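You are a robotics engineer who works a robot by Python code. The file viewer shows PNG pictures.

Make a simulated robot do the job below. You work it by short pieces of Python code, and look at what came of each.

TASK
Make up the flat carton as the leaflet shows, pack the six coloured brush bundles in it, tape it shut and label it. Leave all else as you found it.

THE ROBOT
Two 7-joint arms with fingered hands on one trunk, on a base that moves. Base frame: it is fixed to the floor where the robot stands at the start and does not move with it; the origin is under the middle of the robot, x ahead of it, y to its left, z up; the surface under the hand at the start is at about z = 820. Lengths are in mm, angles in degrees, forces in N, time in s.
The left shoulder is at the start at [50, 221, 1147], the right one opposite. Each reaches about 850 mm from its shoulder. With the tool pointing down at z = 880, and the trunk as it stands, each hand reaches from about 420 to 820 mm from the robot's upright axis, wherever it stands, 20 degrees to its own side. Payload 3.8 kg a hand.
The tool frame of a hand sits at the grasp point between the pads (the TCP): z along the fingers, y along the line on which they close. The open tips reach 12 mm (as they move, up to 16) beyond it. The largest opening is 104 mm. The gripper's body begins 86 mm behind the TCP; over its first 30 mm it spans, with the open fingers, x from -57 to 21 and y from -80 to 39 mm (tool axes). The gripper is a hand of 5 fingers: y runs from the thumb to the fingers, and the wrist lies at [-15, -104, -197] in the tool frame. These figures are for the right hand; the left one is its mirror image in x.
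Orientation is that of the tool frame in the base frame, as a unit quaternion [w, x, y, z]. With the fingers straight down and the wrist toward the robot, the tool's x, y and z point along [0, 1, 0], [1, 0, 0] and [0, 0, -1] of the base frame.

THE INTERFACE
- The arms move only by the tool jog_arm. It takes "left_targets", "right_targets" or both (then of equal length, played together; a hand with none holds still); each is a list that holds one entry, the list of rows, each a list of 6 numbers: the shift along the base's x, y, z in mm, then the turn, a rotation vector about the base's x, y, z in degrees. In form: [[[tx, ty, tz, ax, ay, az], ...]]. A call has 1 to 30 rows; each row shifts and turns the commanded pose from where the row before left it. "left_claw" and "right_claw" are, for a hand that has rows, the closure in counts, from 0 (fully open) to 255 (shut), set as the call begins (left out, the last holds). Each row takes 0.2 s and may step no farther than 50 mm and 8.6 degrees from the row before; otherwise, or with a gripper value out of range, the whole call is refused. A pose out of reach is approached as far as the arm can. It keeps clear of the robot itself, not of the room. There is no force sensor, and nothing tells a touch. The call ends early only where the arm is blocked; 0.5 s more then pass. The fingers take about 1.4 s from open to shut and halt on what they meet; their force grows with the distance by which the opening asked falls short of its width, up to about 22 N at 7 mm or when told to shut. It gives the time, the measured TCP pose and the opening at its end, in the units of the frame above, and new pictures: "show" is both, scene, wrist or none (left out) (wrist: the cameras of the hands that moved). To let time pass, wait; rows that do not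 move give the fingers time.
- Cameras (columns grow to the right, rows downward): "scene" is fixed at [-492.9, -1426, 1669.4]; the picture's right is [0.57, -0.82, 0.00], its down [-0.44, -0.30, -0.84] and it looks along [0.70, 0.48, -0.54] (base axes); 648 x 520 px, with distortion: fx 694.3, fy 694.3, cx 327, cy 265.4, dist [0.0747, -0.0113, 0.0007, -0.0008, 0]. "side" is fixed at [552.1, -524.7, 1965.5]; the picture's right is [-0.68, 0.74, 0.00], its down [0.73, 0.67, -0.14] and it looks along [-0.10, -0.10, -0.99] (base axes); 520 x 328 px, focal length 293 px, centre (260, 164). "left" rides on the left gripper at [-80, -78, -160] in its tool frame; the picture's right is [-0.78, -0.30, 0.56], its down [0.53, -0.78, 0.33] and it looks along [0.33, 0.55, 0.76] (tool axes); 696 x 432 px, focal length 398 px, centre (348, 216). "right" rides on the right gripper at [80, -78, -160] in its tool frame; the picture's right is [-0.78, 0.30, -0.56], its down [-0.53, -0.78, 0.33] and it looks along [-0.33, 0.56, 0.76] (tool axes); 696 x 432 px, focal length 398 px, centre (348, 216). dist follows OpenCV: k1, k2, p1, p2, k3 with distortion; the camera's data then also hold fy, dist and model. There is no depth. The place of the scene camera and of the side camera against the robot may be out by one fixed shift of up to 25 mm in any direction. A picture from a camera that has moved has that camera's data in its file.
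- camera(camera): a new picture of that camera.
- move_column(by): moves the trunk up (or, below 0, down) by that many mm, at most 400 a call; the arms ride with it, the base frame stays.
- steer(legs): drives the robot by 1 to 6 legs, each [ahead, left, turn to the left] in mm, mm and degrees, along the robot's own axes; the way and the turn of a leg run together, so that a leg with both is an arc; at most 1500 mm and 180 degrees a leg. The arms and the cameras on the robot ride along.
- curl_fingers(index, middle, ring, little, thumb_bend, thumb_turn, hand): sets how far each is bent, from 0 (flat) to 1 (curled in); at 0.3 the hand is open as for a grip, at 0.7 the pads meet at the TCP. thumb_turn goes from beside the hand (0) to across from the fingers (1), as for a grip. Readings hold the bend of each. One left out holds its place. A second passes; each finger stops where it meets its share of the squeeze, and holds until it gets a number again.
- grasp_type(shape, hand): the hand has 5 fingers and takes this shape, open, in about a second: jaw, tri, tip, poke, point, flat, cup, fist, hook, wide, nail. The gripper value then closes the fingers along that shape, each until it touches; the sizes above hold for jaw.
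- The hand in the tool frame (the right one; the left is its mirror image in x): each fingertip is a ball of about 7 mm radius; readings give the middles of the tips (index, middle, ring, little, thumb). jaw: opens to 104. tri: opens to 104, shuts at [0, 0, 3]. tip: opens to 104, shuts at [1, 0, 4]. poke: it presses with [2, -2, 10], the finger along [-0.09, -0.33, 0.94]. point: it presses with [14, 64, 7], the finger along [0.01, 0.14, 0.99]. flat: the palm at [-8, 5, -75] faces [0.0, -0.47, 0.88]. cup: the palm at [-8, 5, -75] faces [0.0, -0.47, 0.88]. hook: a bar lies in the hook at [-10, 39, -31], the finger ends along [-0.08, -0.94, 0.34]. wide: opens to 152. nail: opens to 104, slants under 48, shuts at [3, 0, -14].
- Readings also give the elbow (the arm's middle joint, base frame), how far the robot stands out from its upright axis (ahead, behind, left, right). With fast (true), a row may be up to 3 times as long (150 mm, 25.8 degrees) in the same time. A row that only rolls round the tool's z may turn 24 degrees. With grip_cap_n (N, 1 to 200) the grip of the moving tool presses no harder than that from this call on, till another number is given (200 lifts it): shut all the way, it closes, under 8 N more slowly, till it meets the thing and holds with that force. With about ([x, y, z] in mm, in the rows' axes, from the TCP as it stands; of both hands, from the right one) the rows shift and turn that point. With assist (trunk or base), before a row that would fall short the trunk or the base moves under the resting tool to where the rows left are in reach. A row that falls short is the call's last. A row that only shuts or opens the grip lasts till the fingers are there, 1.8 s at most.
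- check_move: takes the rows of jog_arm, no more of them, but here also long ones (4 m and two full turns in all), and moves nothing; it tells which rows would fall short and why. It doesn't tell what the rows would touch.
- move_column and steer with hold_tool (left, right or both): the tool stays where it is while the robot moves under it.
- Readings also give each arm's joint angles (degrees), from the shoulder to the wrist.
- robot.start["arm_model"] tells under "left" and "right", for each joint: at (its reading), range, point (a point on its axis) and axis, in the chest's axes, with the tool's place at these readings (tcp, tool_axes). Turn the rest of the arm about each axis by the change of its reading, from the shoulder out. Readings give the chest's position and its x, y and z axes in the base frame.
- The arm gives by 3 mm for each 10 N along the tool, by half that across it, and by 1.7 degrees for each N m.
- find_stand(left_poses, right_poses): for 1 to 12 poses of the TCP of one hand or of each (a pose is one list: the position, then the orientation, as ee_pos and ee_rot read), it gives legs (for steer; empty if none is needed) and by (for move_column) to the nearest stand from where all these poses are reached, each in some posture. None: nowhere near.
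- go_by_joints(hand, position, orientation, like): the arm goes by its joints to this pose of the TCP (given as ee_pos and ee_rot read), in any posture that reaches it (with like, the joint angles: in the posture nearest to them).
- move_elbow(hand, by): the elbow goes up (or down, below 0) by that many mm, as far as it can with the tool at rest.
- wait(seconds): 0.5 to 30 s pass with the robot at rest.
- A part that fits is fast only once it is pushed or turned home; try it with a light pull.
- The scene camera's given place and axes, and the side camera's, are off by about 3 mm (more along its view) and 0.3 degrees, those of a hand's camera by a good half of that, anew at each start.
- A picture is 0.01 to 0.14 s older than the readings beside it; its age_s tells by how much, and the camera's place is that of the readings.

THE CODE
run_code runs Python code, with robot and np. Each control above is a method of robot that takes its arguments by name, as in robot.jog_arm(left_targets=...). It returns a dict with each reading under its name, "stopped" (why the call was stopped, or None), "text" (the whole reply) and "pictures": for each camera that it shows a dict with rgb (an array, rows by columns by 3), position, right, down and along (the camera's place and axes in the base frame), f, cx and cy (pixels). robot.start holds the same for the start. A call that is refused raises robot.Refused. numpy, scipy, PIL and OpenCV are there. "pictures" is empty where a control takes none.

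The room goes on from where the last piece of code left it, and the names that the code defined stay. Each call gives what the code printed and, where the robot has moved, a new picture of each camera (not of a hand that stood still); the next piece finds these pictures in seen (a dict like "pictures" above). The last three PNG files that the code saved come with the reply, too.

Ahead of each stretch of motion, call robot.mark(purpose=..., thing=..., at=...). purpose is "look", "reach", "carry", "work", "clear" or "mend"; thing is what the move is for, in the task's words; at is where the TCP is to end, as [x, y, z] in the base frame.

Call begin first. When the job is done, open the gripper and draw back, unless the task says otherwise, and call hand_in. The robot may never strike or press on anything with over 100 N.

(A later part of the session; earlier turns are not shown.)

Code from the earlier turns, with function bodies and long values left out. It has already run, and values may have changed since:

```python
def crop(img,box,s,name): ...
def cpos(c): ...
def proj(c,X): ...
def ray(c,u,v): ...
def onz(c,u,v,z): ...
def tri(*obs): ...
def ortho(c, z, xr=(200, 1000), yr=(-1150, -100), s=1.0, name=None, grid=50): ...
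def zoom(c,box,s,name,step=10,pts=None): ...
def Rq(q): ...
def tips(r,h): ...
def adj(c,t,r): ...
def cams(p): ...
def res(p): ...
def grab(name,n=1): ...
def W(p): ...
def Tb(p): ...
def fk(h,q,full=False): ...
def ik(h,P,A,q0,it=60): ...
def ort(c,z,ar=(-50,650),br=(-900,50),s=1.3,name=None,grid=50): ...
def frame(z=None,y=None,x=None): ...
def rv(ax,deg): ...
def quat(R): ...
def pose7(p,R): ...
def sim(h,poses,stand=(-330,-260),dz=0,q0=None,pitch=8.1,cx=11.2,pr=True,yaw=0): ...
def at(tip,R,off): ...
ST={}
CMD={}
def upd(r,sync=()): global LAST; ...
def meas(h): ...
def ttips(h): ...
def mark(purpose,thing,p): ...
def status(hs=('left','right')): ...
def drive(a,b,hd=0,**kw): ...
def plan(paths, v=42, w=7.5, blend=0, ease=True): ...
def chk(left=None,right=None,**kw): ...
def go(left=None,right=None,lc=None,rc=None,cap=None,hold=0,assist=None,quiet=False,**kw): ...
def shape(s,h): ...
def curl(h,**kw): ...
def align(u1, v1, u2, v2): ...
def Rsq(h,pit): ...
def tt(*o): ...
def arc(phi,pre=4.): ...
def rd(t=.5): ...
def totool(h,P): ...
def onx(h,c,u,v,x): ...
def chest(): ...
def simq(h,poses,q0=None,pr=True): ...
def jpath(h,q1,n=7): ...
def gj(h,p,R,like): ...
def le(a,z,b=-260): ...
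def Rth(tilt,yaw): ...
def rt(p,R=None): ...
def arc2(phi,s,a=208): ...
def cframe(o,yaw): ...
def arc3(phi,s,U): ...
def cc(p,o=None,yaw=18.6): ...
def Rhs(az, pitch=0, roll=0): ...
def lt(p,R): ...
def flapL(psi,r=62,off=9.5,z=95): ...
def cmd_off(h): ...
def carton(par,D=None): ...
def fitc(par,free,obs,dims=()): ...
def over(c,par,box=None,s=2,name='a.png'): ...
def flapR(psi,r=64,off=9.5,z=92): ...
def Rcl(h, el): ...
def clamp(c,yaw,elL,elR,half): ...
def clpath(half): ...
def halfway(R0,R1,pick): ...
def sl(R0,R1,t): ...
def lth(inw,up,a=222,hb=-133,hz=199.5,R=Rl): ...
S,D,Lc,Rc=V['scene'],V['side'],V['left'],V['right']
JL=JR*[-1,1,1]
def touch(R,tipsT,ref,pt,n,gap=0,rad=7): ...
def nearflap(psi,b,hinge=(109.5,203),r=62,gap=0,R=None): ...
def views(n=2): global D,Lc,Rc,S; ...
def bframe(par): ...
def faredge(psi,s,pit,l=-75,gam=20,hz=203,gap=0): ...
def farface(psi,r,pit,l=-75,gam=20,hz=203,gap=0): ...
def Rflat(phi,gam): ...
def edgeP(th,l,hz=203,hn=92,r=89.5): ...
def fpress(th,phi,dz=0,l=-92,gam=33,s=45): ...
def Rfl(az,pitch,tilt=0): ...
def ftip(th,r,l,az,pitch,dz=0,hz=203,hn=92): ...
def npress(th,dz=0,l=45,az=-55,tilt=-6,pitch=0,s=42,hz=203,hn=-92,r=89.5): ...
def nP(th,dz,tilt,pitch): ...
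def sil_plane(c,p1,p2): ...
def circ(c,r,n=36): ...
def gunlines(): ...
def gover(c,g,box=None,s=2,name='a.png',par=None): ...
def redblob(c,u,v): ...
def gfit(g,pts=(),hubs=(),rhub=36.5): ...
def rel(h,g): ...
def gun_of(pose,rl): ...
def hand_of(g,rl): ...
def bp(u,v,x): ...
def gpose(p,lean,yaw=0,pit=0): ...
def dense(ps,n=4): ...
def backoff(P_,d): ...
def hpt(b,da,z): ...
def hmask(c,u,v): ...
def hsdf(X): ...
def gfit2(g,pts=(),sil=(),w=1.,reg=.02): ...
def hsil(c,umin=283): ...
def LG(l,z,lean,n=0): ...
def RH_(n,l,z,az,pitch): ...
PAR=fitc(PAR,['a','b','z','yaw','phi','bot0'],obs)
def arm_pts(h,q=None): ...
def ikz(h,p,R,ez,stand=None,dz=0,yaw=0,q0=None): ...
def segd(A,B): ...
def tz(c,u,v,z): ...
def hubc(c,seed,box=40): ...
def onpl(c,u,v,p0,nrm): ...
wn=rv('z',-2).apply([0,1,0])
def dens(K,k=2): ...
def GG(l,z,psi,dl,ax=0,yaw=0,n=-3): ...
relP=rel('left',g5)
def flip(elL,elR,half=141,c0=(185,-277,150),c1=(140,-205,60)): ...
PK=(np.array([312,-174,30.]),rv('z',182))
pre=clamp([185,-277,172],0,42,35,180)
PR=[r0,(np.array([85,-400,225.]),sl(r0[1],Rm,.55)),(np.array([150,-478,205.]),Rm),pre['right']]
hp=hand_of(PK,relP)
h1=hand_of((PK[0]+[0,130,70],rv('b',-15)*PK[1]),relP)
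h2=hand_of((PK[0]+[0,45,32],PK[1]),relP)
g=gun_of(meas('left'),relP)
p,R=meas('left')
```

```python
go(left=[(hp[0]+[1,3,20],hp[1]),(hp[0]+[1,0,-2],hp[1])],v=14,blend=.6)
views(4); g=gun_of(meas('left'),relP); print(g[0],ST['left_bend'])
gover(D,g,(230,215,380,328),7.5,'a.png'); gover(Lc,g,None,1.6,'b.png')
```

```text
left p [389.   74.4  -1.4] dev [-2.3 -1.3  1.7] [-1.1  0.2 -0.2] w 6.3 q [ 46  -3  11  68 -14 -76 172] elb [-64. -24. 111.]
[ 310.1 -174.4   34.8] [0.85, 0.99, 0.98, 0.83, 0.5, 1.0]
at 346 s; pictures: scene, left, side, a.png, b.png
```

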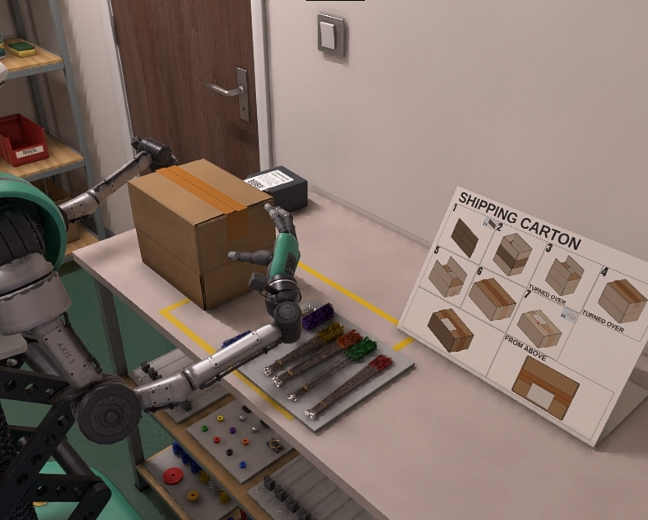

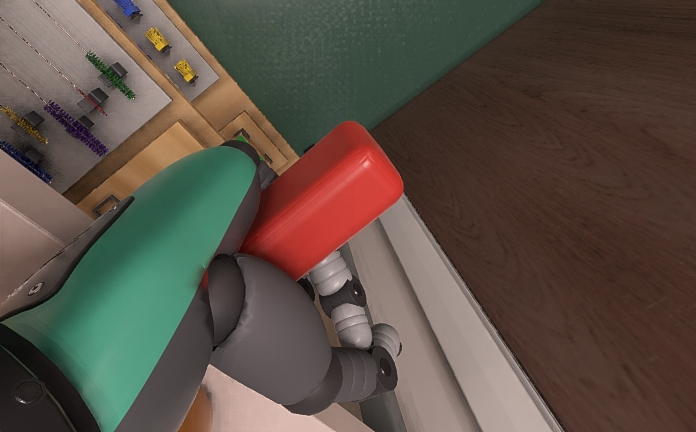

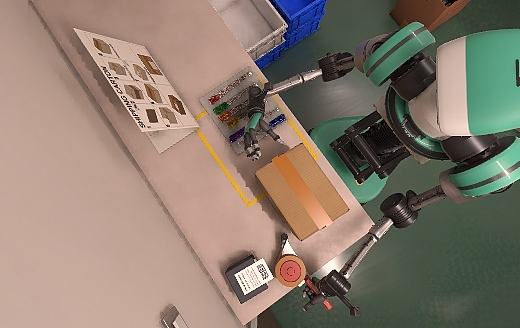

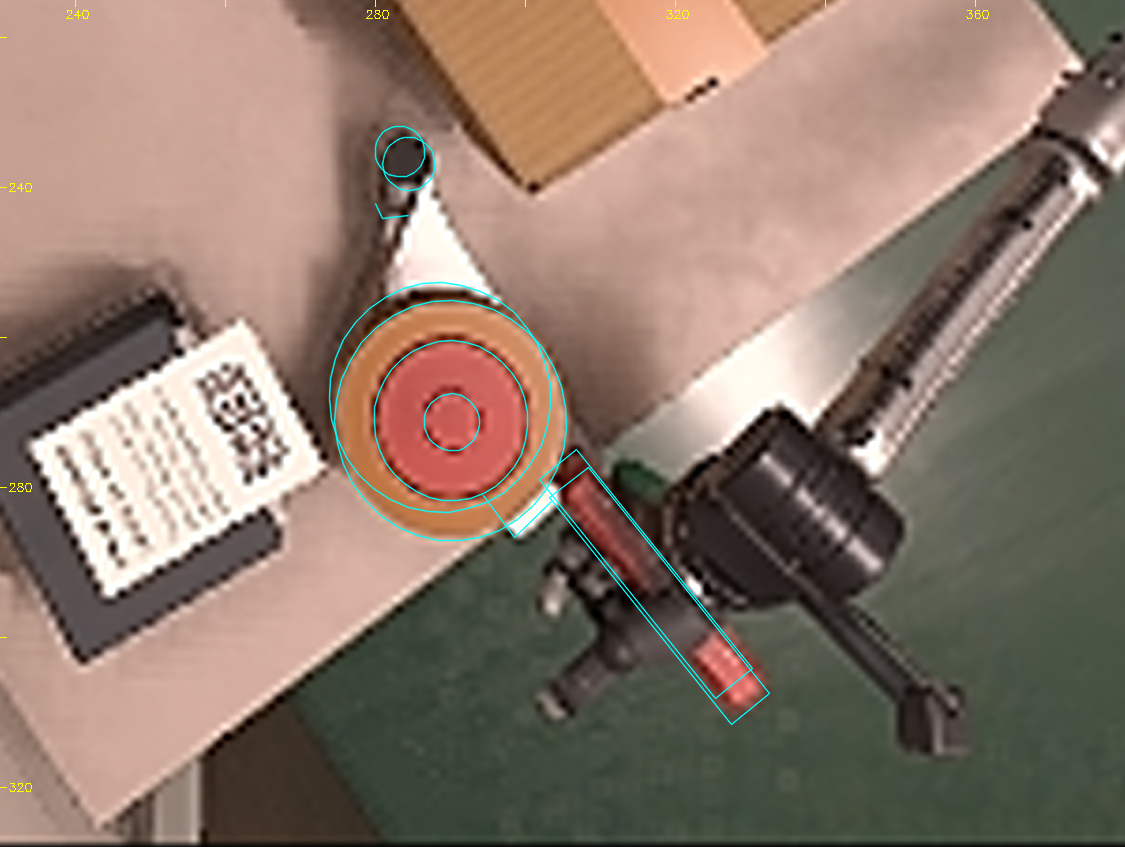

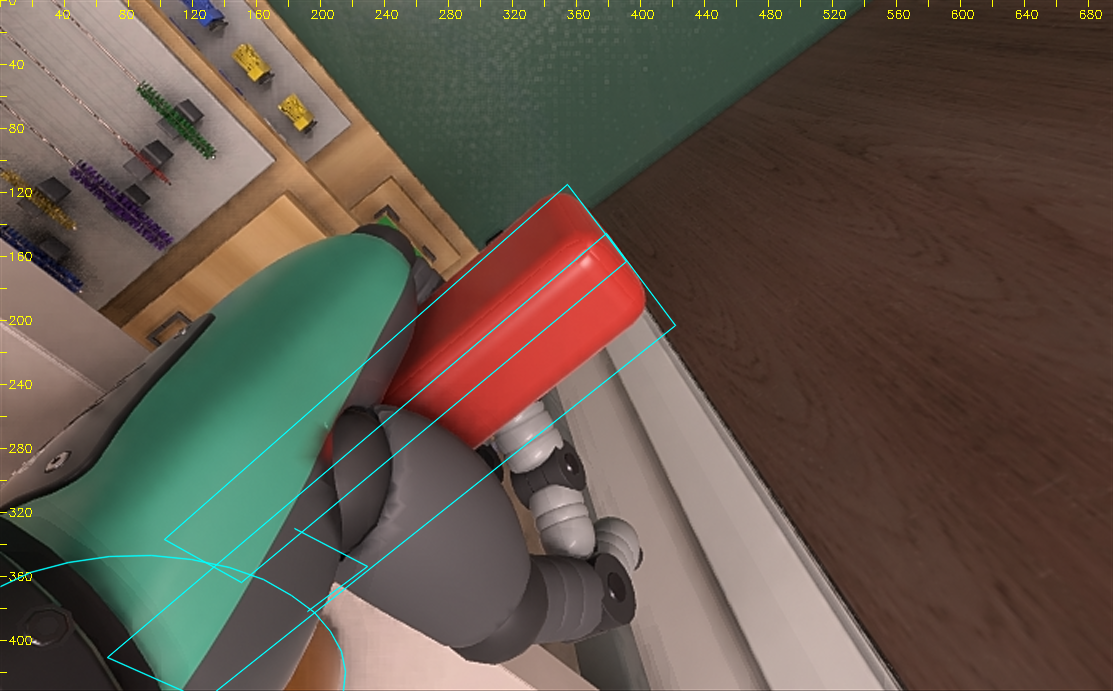

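```python
HPARK=CMD['left']; LPARK=Lc
mark('clear','tape gun',backoff(HPARK,100)[0])
curl('left',index=.3,middle=.3,ring=.3,little=.25,thumb_bend=.3)
rd(); print(ST['left_bend'],ST['left_fingertips']); status(['left'])
views(3)
gover(D,(PK[0]+[-2,-2,0],PK[1]),(230,215,380,328),7.5,'a.png'); gover(Lc,(PK[0]+[-2,-2,0],PK[1]),None,1.6,'b.png')
```

```text
left [0.63, 0.81, 0.82, 0.62, 0.36, 1.0] [[-4.8, 13.9, 5.0], [9.5, 3.4, -26.6], [26.5, -5.7, -27.3], [36.2, 18.6, -10.0], [5.0, -61.5, 0.0]]
[0.41, 0.72, 0.73, 0.47, 0.35, 1.0] [[-4.9, 40.6, 6.7], [9.8, 16.8, -13.1], [26.3, 9.7, -16.0], [39.6, 37.9, -10.6], [6.1, -51.1, 2.8]]
left p [388.6  75.6  -2.1] dev [-2.7 -0.   1. ] [ 0.2 -0.1 -0.2] w 77.5 q [ 45  -3  10  69 -16 -75 173] elb [-65. -28. 111.]
at 350 s; pictures: scene, left, side, a.png, b.png
```

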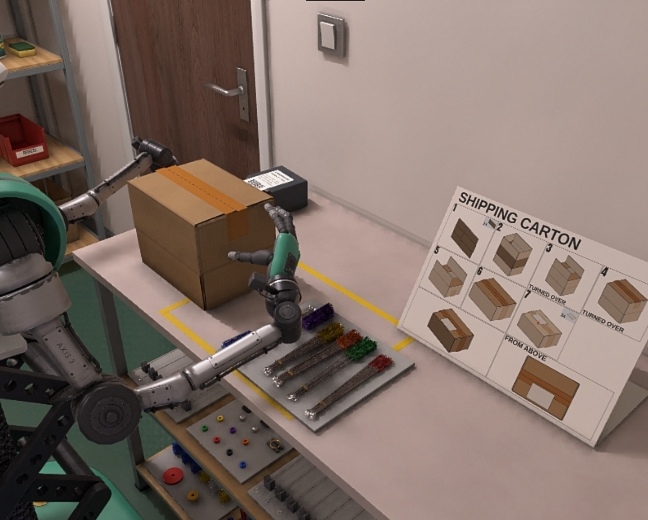

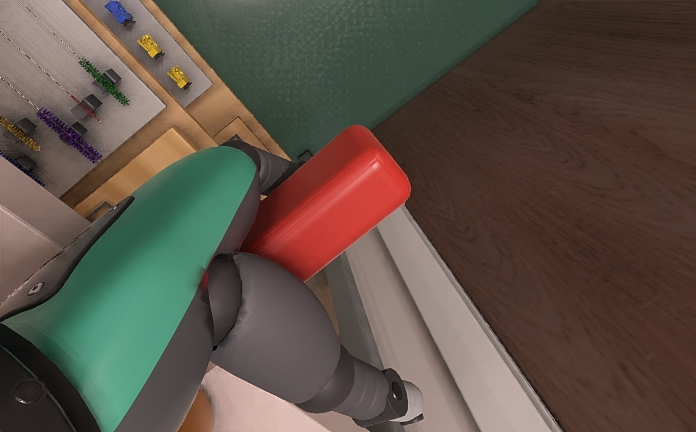

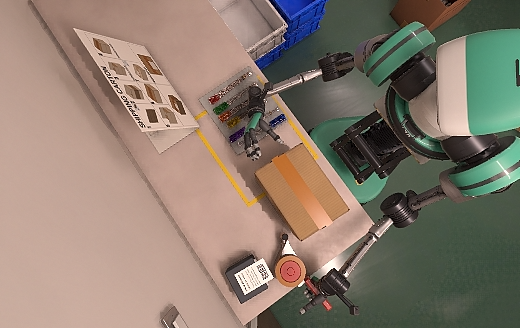

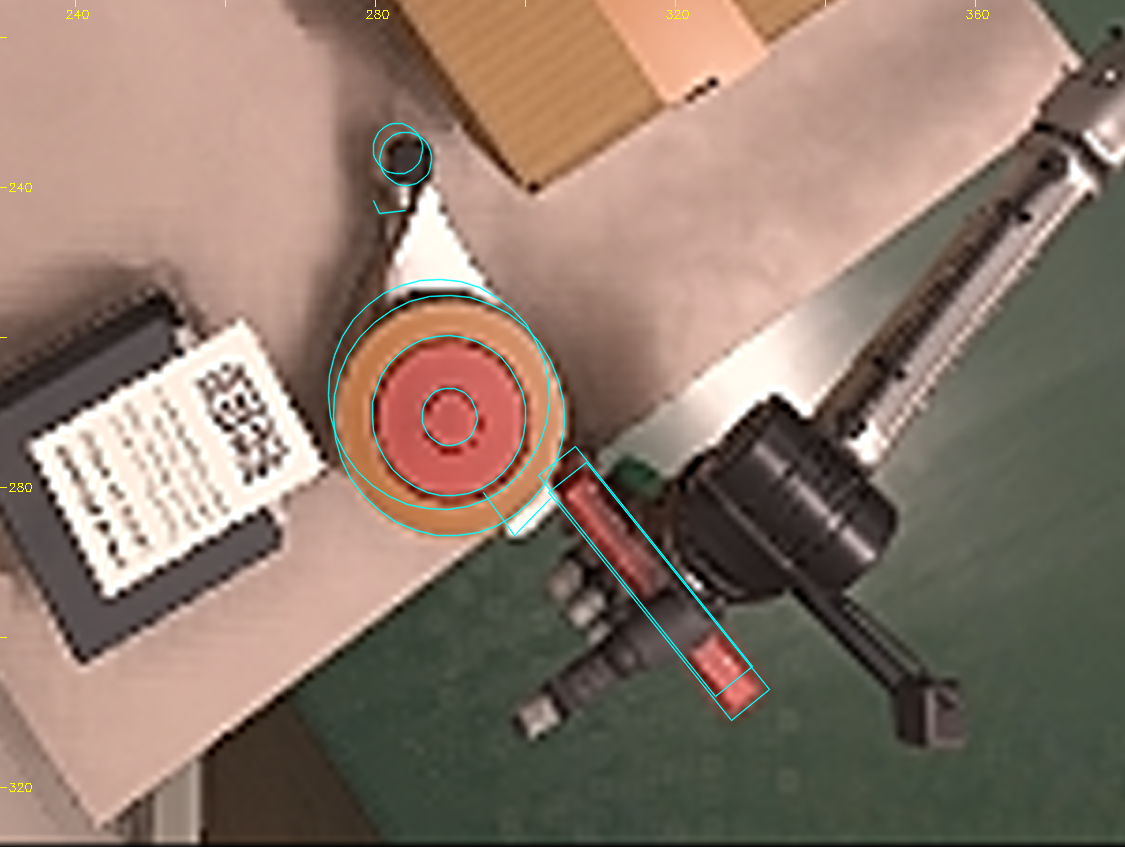

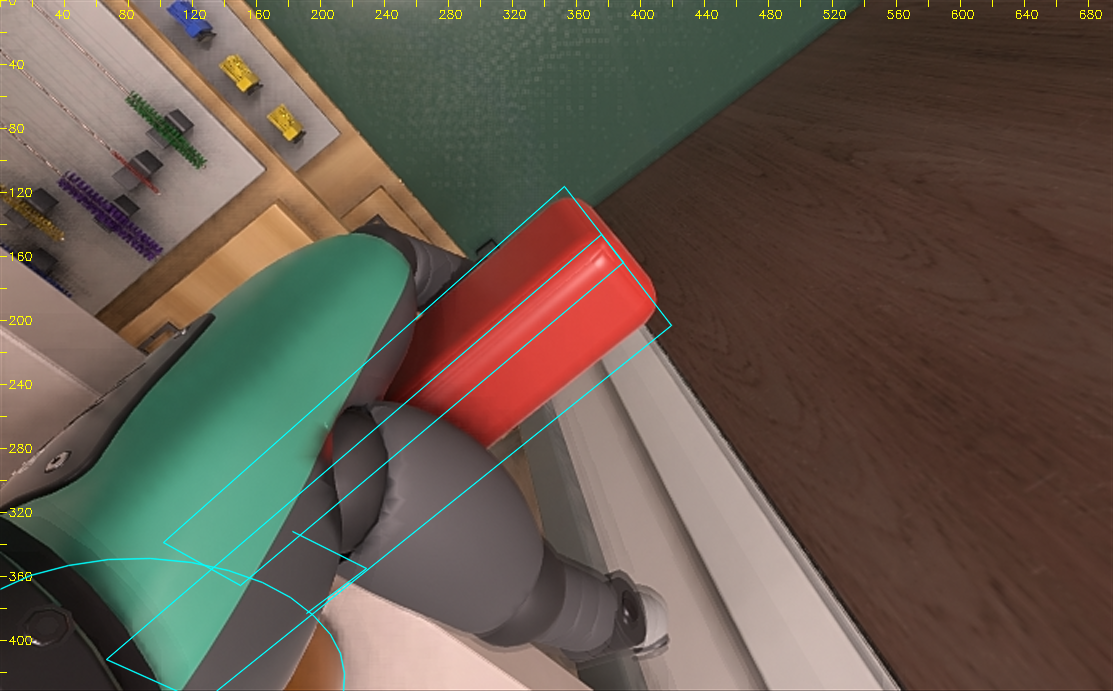

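```python
shape('jaw','left')
rd(); print(ST['left_bend'],ST['left_fingertips'])
views(3)
gover(D,(PK[0]+[-2,-2,0],PK[1]),(230,215,380,328),7.5,'a.png'); gover(Lc,(PK[0]+[-2,-2,0],PK[1]),None,1.6,'b.png')
```

```text
left jaw [0.3, 0.3, 0.3, 0.3, 0.27, 0.98] [[-6.1, 57.2, 3.3], [11.0, 58.6, 3.5], [26.5, 59.8, -0.2], [43.2, 57.2, -18.9], [1.6, -64.6, -0.6]]
[0.3, 0.3, 0.3, 0.3, 0.33, 0.97] [[-6.1, 57.2, 3.3], [11.0, 58.6, 3.5], [26.5, 59.8, -0.2], [43.2, 57.2, -18.9], [0.0, -60.0, 0.7]]
at 356 s; pictures: scene, side, a.png, b.png
```

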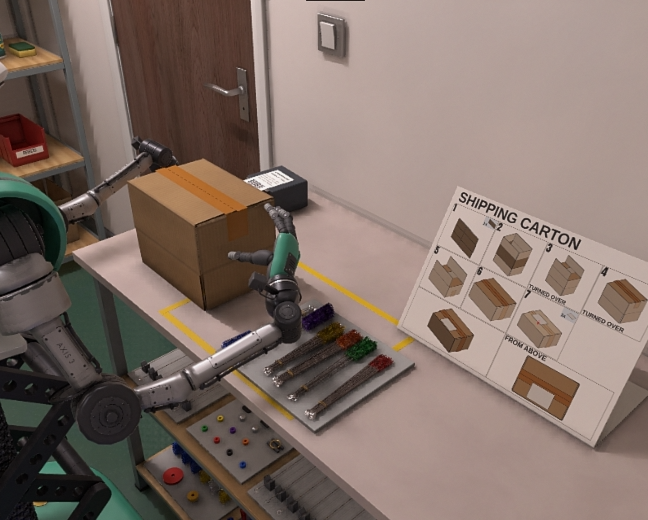

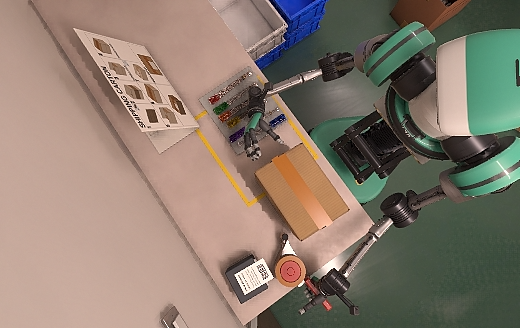

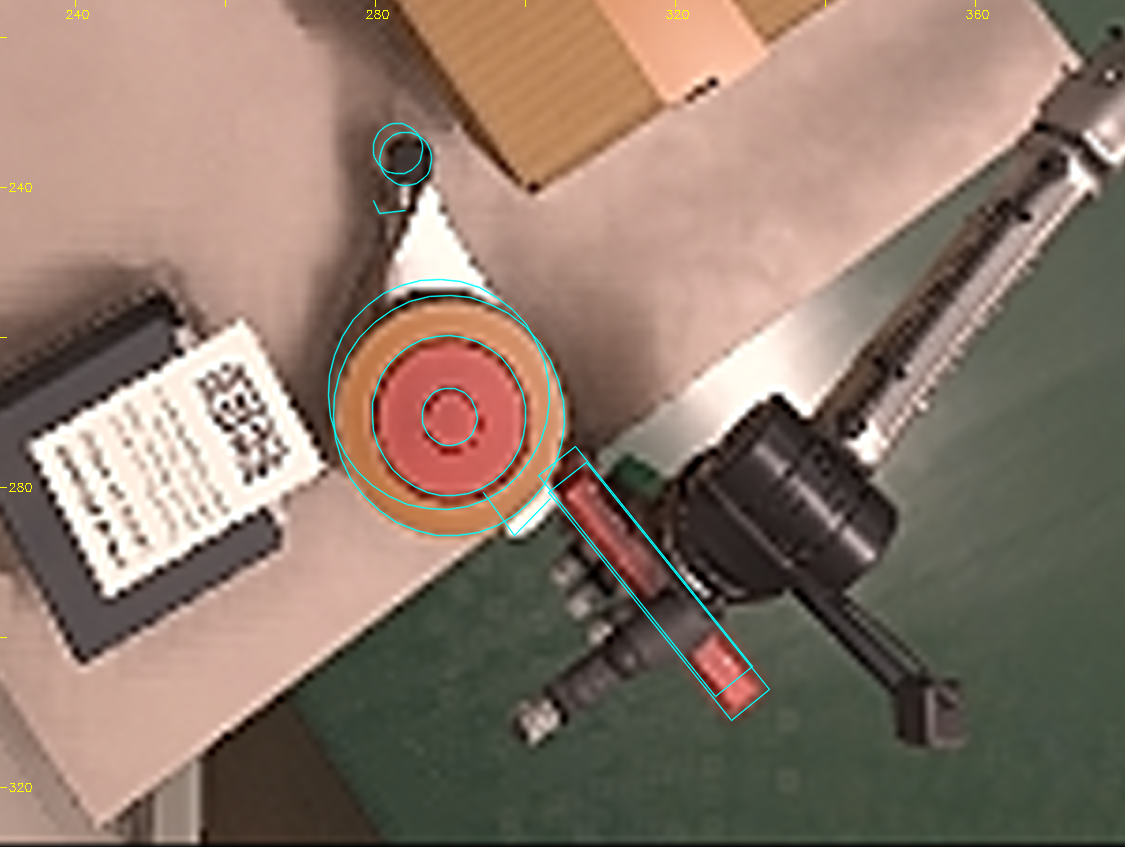

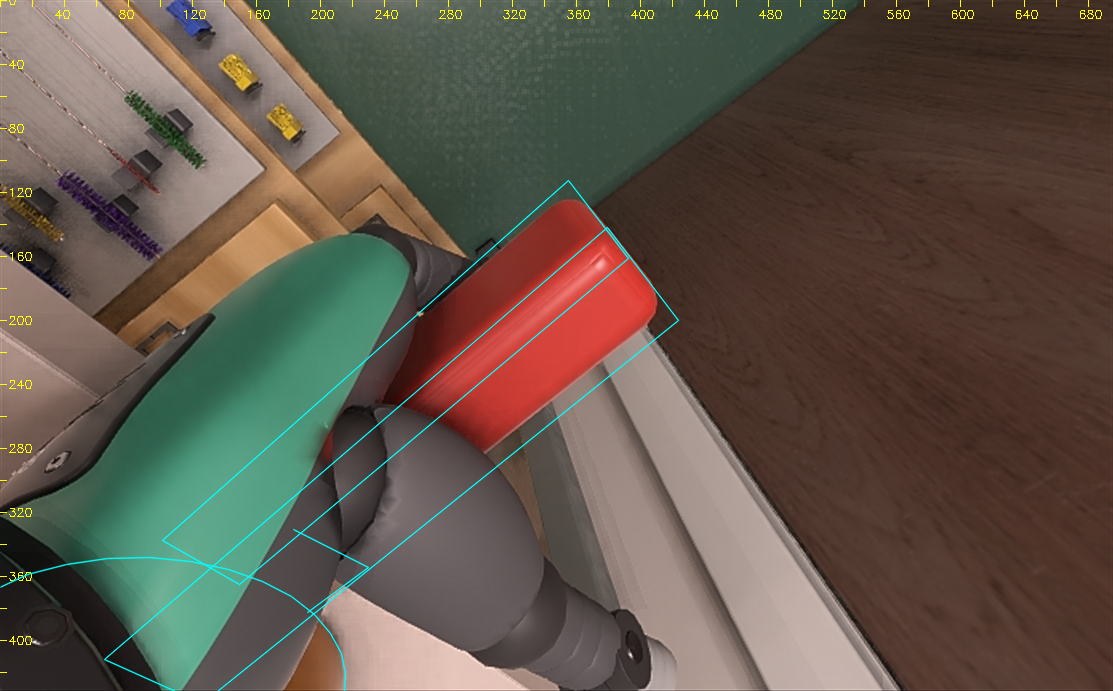

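```python
GPARK=(np.array([309.5,-174.5,30.]),rv('z',181.3))
b1=backoff(CMD['left'],108); b1=(b1[0]+[0,8,0],b1[1])
Rm=rv('z',25)*Rcl('left',-70)
preL=clamp([185,-277,143],0,42,35,178)['left']
PL=[b1,(np.array([255,50,120.]),sl(b1[1],Rm,.5)),(np.array([210,-25,160.]),Rm),(np.array([190,-70,155.]),Rcl('left',-15)),preL]
rows,poses=plan({'left':PL},blend=.8)
for p,R in poses['left'][::2]: print((p+R.apply(JL[[0,3,4]])).round().tolist(),'wr',(p+R.apply([15,-104,-197])).round())
chk(left=PL,blend=.8)
_=simq('left',dense([CMD['left']]+PL,2))
```

```text
[[350.0, 88.0, -46.0], [334.0, 37.0, -46.0], [399.0, 67.0, 58.0]] wr [239.  18. 175.]
[[281.0, 83.0, -13.0], [264.0, 32.0, -13.0], [329.0, 60.0, 91.0]] wr [166.  15. 208.]
[[266.0, 79.0, 16.0], [239.0, 34.0, 15.0], [300.0, 49.0, 124.0]] wr [124.  41. 227.]
[[261.0, 74.0, 45.0], [223.0, 36.0, 41.0], [277.0, 39.0, 155.0]] wr [ 96.  76. 243.]
[[255.0, 60.0, 70.0], [210.0, 32.0, 63.0], [253.0, 25.0, 181.0]] wr [ 79. 106. 252.]
[[247.0, 29.0, 85.0], [197.0, 13.0, 75.0], [227.0, -2.0, 196.0]] wr [ 73. 121. 252.]
[[238.0, -4.0, 102.0], [187.0, -8.0, 87.0], [202.0, -27.0, 211.0]] wr [ 77. 130. 252.]
[[239.0, -24.0, 112.0], [191.0, -20.0, 88.0], [181.0, -43.0, 211.0]] wr [ 76. 131. 238.]
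[[245.0, -37.0, 120.0], [205.0, -27.0, 86.0], [164.0, -53.0, 202.0]] wr [ 72. 129. 215.]
[[248.0, -51.0, 130.0], [218.0, -35.0, 89.0], [149.0, -62.0, 190.0]] wr [ 74. 128. 193.]
[[248.0, -66.0, 141.0], [230.0, -46.0, 95.0], [137.0, -70.0, 176.0]] wr [ 81. 128. 174.]
[[246.0, -77.0, 154.0], [241.0, -56.0, 106.0], [130.0, -77.0, 160.0]] wr [ 84. 123. 150.]
[[242.0, -85.0, 167.0], [249.0, -63.0, 119.0], [128.0, -84.0, 143.0]] wr [ 86. 115. 122.]
[[234.0, -93.0, 179.0], [253.0, -71.0, 134.0], [130.0, -92.0, 126.0]] wr [ 94. 107.  95.]
[[223.0, -100.0, 189.0], [253.0, -78.0, 150.0], [135.0, -99.0, 111.0]] wr [109. 100.  72.]
30 rows: every row is in reach
left fingertips at the last pose, as now bent (base frame): [[507.0, -283.0, 1011.0], [518.0, -287.0, 999.0], [530.0, -286.0, 988.0], [543.0, -269.0, 974.0], [426.0, -264.0, 928.0]]
l [342.  72.  19.] q [ 40 -16  22  86 -27 -80 160] err 0 0 elb [-91. -88. 102.] wr [209.  16. 189.]
l [294.  68.  40.] q [ 33 -17  19 101 -25 -87 158] err 0 0 elb [-123.  -97.   83.] wr [160.  12. 211.]
l [274.  59.  80.] q [ 27 -10  18 112  -3 -92 143] err 0 0 elb [-146.  -60.   63.] wr [112.  54. 234.]
l [255.  50. 120.] q [ 23   4  19 117  24 -95 135] err 0 0 elb [-163.   10.   55.] wr [ 83. 102. 253.]
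l [232.  12. 140.] q [ 16  23  14 117  53 -85 133] err 0 0 elb [-200.  100.   68.] wr [ 72. 121. 252.]
l [210. -25. 160.] q [ 14  40   8 115  78 -73 121] err 0 0 elb [-213.  172.  112.] wr [ 82. 133. 253.]
l [200. -48. 158.] q [  8  34   9 114  83 -62  84] err 0 0 elb [-236.  149.   90.] wr [ 72. 129. 206.]
l [190. -70. 155.] q [  9  28   8 108  95 -60  43] err 0 0 elb [-230.  120.   72.] wr [ 85. 127. 168.]
l [185. -84. 151.] q [  9  15  11 103 105 -61   3] err 0 0 elb [-231.   61.   48.] wr [ 87. 113. 112.]
l [181. -99. 147.] q [ 14   6  14  92 116 -73 -33] err 0 0 elb [-205.   16.   43.] wr [113.  98.  66.]
at 359 s; pictures: scene, side
```

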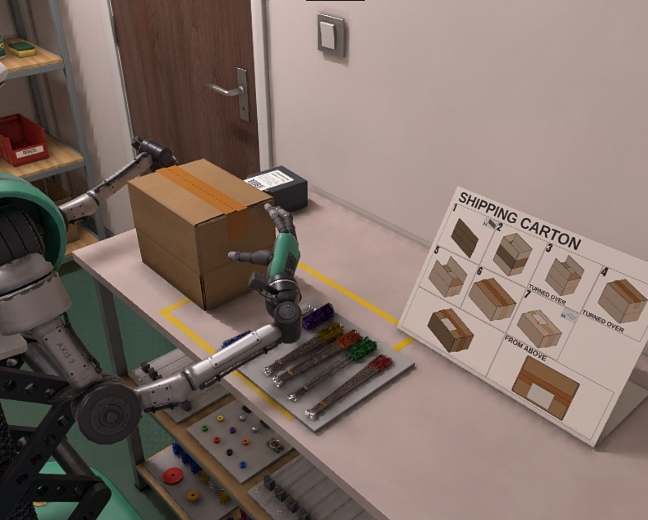

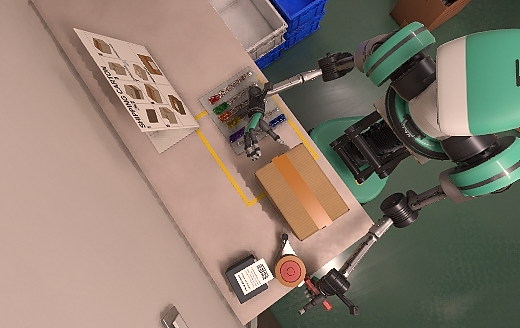

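```python
go(left=[b1],v=28)
mark('reach','carton',preL[0])
go(left=PL[1:],blend=.8,lc=75)
views(4)
gover(D,GPARK,(230,140,400,328),5.5,'a.png',PAR); over(Lc,PAR,None,1.8,'b.png'); over(Rc,PAR,None,1.5,'c.png')
```

```text
left p [290.9  69.3  43.3] dev [-2.7  1.   2.9] [ 0.2  0.2 -0.3] w 97.2 q [ 29  -2   6 101 -12 -92 172] elb [-135.  -27.   64.]
left p [179.2 -99.2 147.2] dev [-1.7 -0.2 -0.3] [-0.2 -0.3  0.2] w 73.7 q [ 12  13   8  92 125 -66 -37] elb [-213.   50.   49.]
at 371 s; pictures: scene, left, side, a.png, b.png, c.png
```

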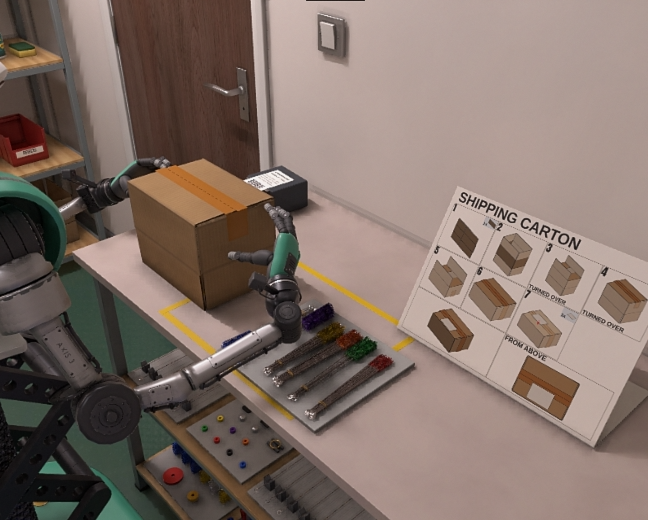

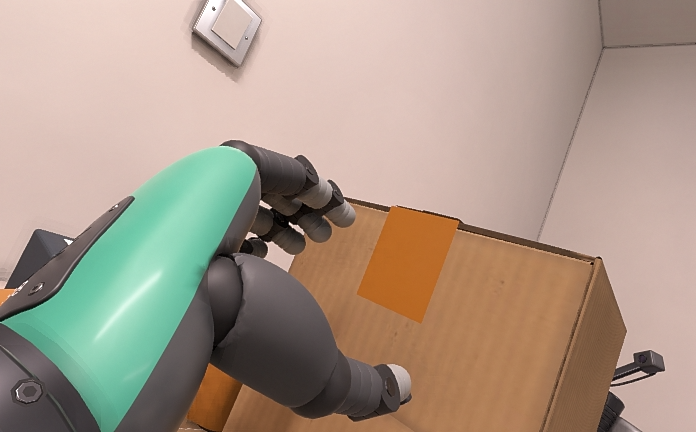

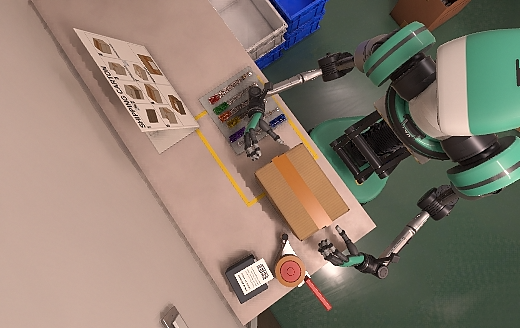

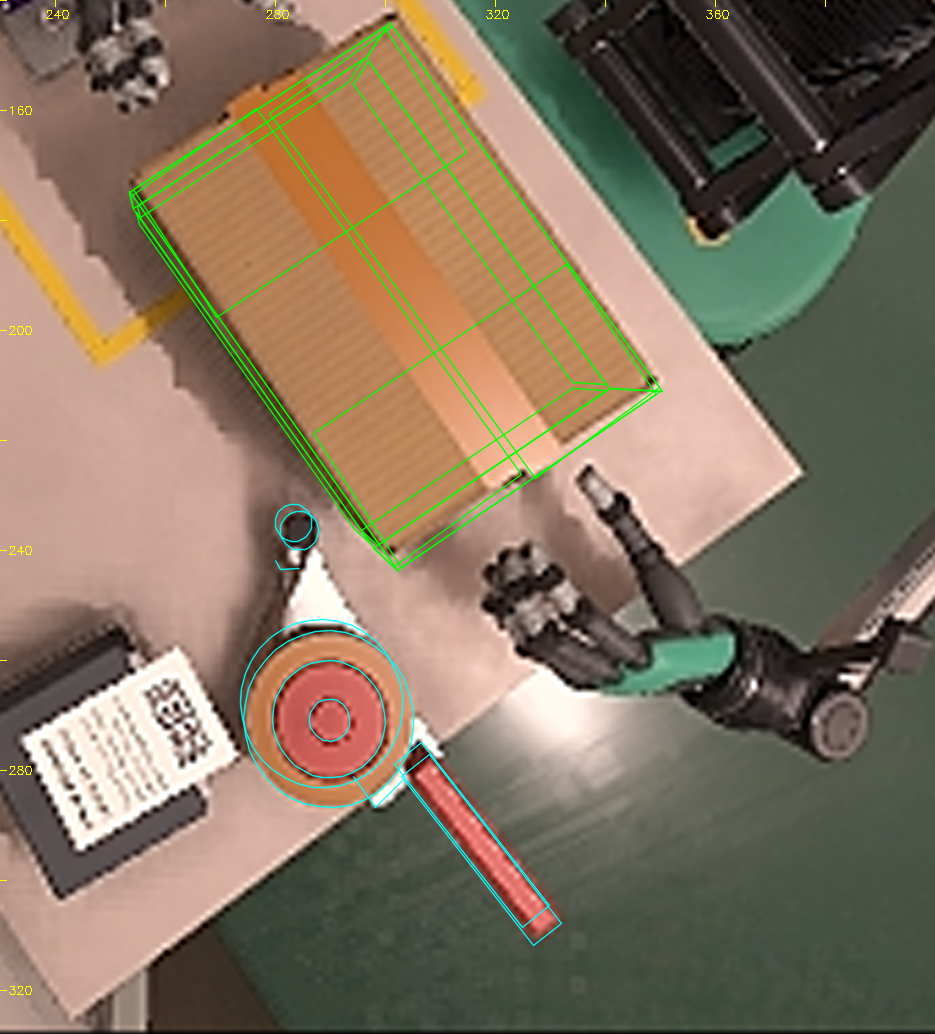

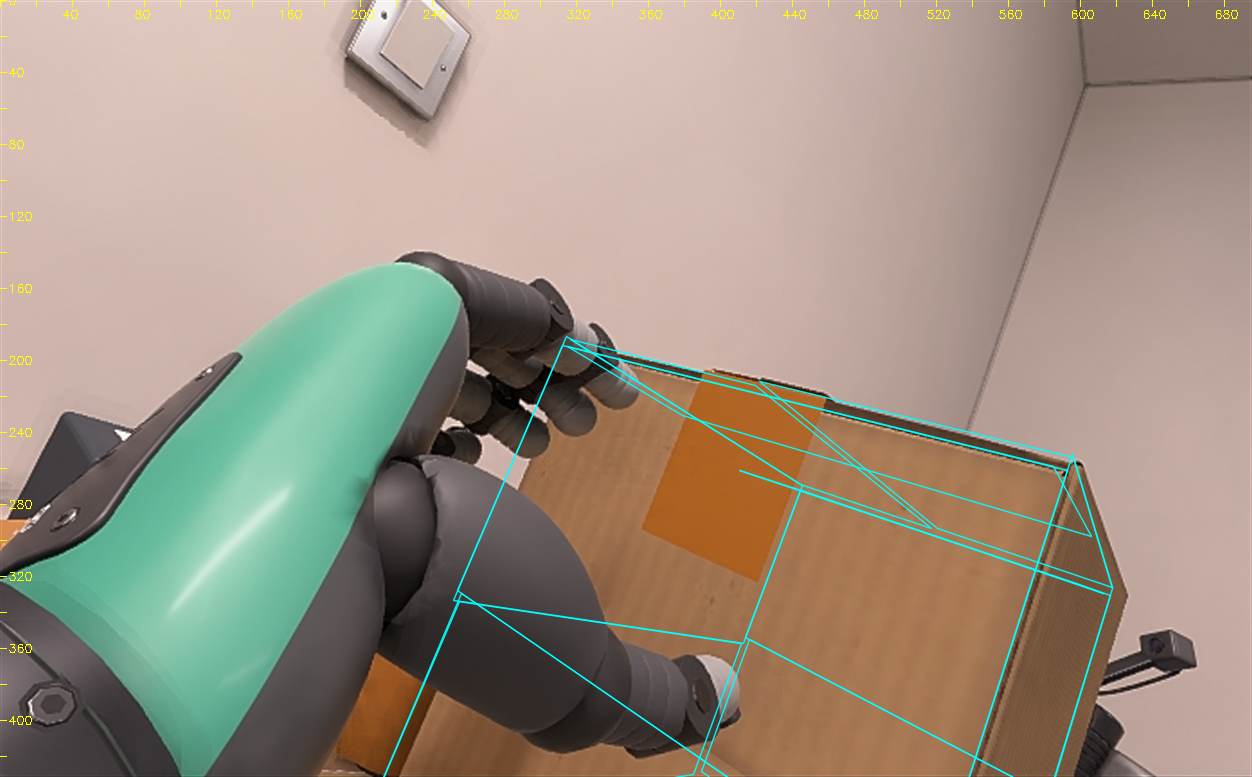

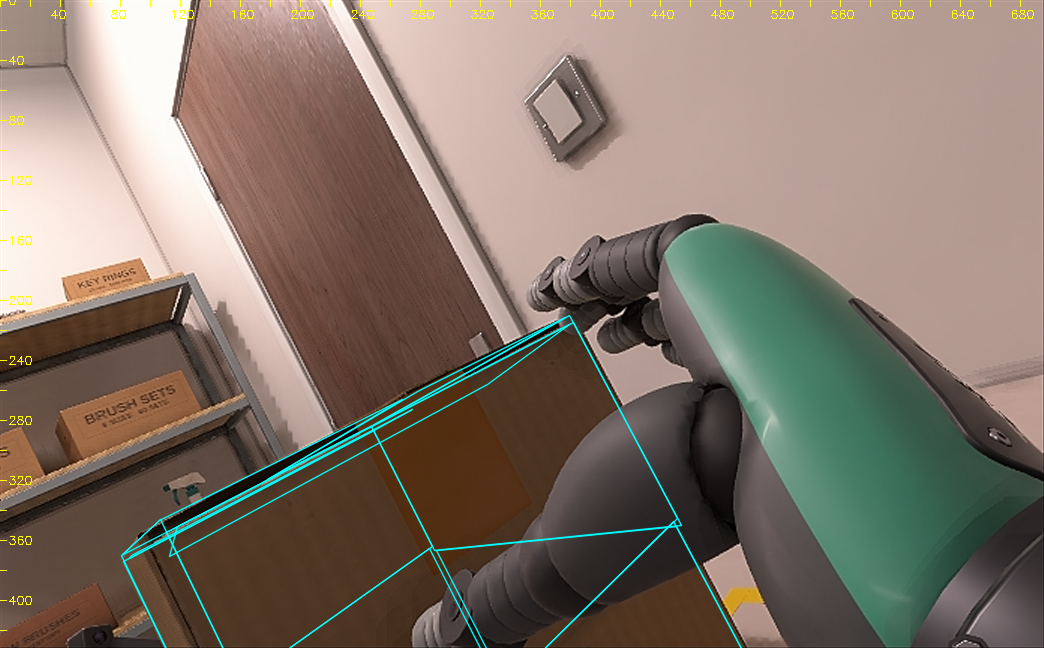

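```python
cs=np.array([tz(D,*uv,204) for uv in[(302,142.5),(253.8,173.5),(301,241),(349.2,209.5)]]); print(cs.round(1),cs.mean(0))
print(tt((Lc,600,257.5),(D,349.2,209.5),(S,127.5,180.3)))
for uv in[(356.5,293),(421,323),(459.5,221),(389,210)]: print(onpl(Lc,*uv,[185,-144.5,150],wn).round(1))
def flip(elL,elR,half=141,c0=(185,-277.5,147),c1=(135,-200,60),dL=-4):
    c0=np.array(c0,float); c1=np.array(c1,float); o=[]
    for t,s,z in[(0,0,c0[2]),(1,.1,180),(15,.3,200),(45,.55,205),(75,.75,195),(105,.9,175),(135,1,150),(160,1,115),(177,1,85),(180,1,c1[2])]:
        c=c0+(c1-c0)*s; c[2]=z; k=clamp(c,-1*(1-s),elL-t,elR-t,half)
        k['left']=(k['left'][0]+rv('b',t).apply([0,0,dL]),k['left'][1]); o.append(k)
    return o
FL=flip(42,35)
chk([x['left'] for x in FL],[x['right'] for x in FL],blend=.5)
for x in FL: print([ (x[h][0]+x[h][1].apply(o*np.array([s,1,1]))).round().tolist() for h,s in(('left',-1),('right',1)) for o in(np.array([-15,-104,-197]),np.array([80,-78,-160]))])
```

```text
[[  88.9 -404.3  204. ]
 [ 276.1 -411.   204. ]
 [ 276.4 -153.   204. ]
 [  94.4 -143.9  204. ]] [ 184.  -278.1  204. ]
[  93.8 -144.3  202.2] [1.0, 0.6, 1.1]
[  93.8 -144.3  202.2]
[ 209.2 -145.3  144. ]
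[ 161.8 -143.7  143.7]
[ 161.6 -143.7  203.5]
[ 209.7 -145.4  199.8]
27 rows: every row is in reach
left fingertips at the last pose, as now bent (base frame): [[408.0, -223.0, 846.0], [397.0, -220.0, 859.0], [387.0, -214.0, 870.0], [379.0, -199.0, 882.0], [469.0, -235.0, 910.0]]
right fingertips at the last pose, as now bent (base frame): [[335.0, -488.0, 838.0], [325.0, -485.0, 850.0], [314.0, -487.0, 864.0], [304.0, -504.0, 878.0], [426.0, -509.0, 911.0]]
[[120.0, 62.0, 67.0], [75.0, 25.0, 155.0], [99.0, -614.0, 80.0], [67.0, -576.0, 173.0]]
[[113.0, 69.0, 101.0], [69.0, 33.0, 190.0], [94.0, -606.0, 114.0], [63.0, -569.0, 208.0]]
[[85.0, 85.0, 141.0], [64.0, 48.0, 237.0], [71.0, -591.0, 156.0], [64.0, -554.0, 254.0]]
[[53.0, 104.0, 199.0], [84.0, 67.0, 292.0], [51.0, -572.0, 214.0], [93.0, -535.0, 303.0]]
[[53.0, 119.0, 243.0], [126.0, 82.0, 309.0], [61.0, -557.0, 255.0], [142.0, -520.0, 311.0]]
[[81.0, 130.0, 265.0], [178.0, 93.0, 285.0], [95.0, -546.0, 270.0], [194.0, -509.0, 278.0]]
[[129.0, 138.0, 257.0], [222.0, 101.0, 226.0], [144.0, -538.0, 254.0], [233.0, -501.0, 212.0]]
[[175.0, 138.0, 215.0], [246.0, 101.0, 147.0], [187.0, -538.0, 205.0], [250.0, -501.0, 130.0]]
[[202.0, 138.0, 169.0], [251.0, 101.0, 83.0], [211.0, -538.0, 156.0], [249.0, -501.0, 65.0]]
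[[206.0, 138.0, 140.0], [251.0, 101.0, 52.0], [215.0, -538.0, 127.0], [248.0, -501.0, 34.0]]
at 373 s; pictures: scene, side
```

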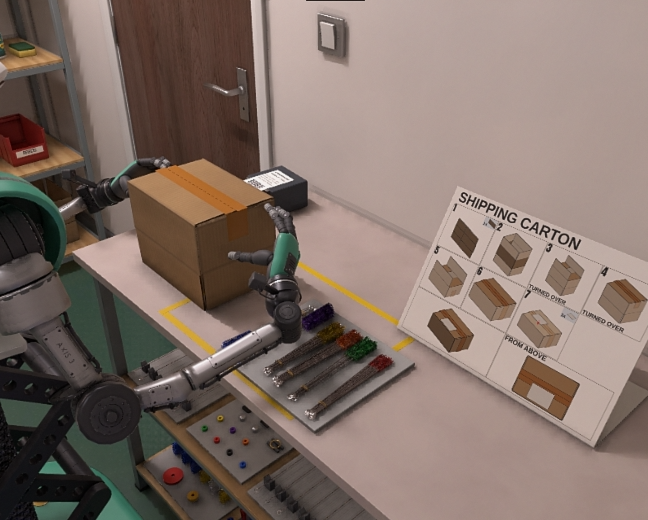

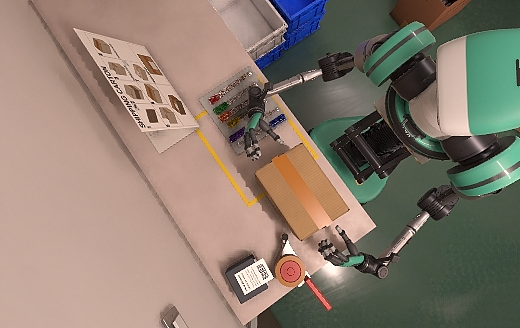

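```python
FL=flip(42,35,half=140.5,c0=(184.5,-277.7,147)); k0=flip(42,35,half=151,c0=(184.5,-277.7,147))[0]
mark('reach','carton',FL[0]['right'][0])
go([k0['left']],[k0['right']],lc=75,rc=75,v=18,quiet=True)
go([FL[0]['left']],[FL[0]['right']],v=6)
print(ttips('left').round(),ttips('right').round())
```

```text
left p [ 180.5 -132.8  147. ] dev [-2.4  4.4 -0.5] [-0.1  0.1  0.1] w 73.6 q [ 14  12   3  92 124 -63 -38] elb [-211.   42.   47.]
right p [ 179.5 -424.7  152.9] dev [ 0.9 -6.6  1. ] [ 0.3  0.2 -0.4] w 75.1 q [ 10  21   8  94 129 -62 -30] elb [-229. -571.   58.]
[[ 209. -138.  181.]
 [ 221. -138.  169.]
 [ 231. -134.  156.]
 [ 244. -121.  144.]
 [ 145. -135.  116.]] [[ 212. -422.  183.]
 [ 224. -423.  171.]
 [ 231. -426.  156.]
 [ 242. -440.  143.]
 [ 143. -420.  127.]]
at 376 s; pictures: scene, right, left, side
```

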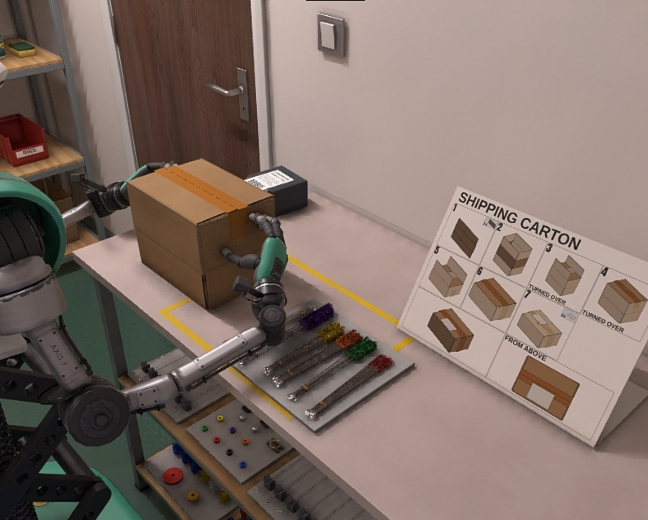

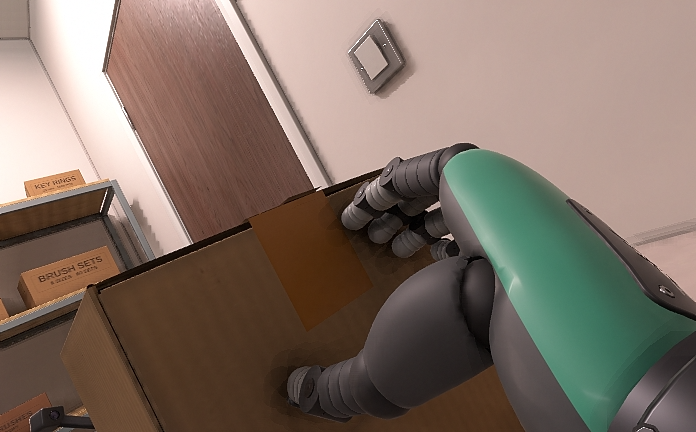

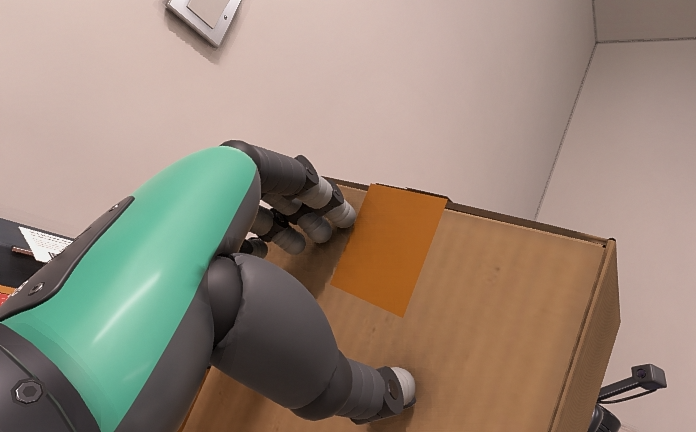

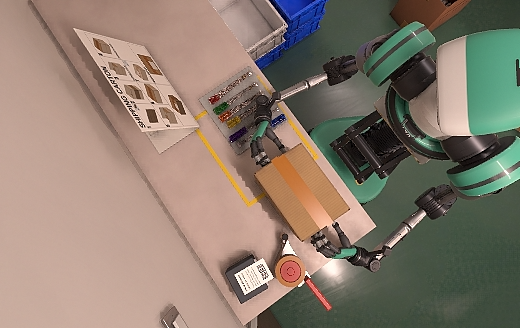

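```python
FL=flip(42,35,half=141.3,c0=(184.5,-277.7,147),c1=(135,-200,66))
mark('carry','carton',FL[-1]['right'][0])
go([x['left'] for x in FL[1:]],[x['right'] for x in FL[1:]],blend=.5,v=32,w=6.5)
print(ttips('left').round(),ttips('right').round())
views(2); zoom(S,(40,120,340,380),4,'a.png');
```

```text
left p [136.7 -54.6  64.4] dev [-2.3  4.1 -1.1] [0.2 0.  0.3] w 69.7 q [  46   49  -40   75  123 -104  135] elb [-123.  189.  178.]
right p [ 134.8 -345.4   62.6] dev [-3.7 -4.1  1.5] [-0.7 -0.1  0.7] w 70.3 q [ 51  43 -49  77 126 -98 145] elb [ -92. -646.  170.]
[[109. -59.  31.]
 [ 99. -58.  45.]
 [ 86. -55.  55.]
 [ 74. -42.  67.]
 [169. -57.  93.]] [[ 102. -342.   32.]
 [  92. -342.   46.]
 [  83. -346.   59.]
 [  72. -360.   72.]
 [ 171. -344.   88.]]
at 383 s; pictures: scene, right, left, side, a.png
```

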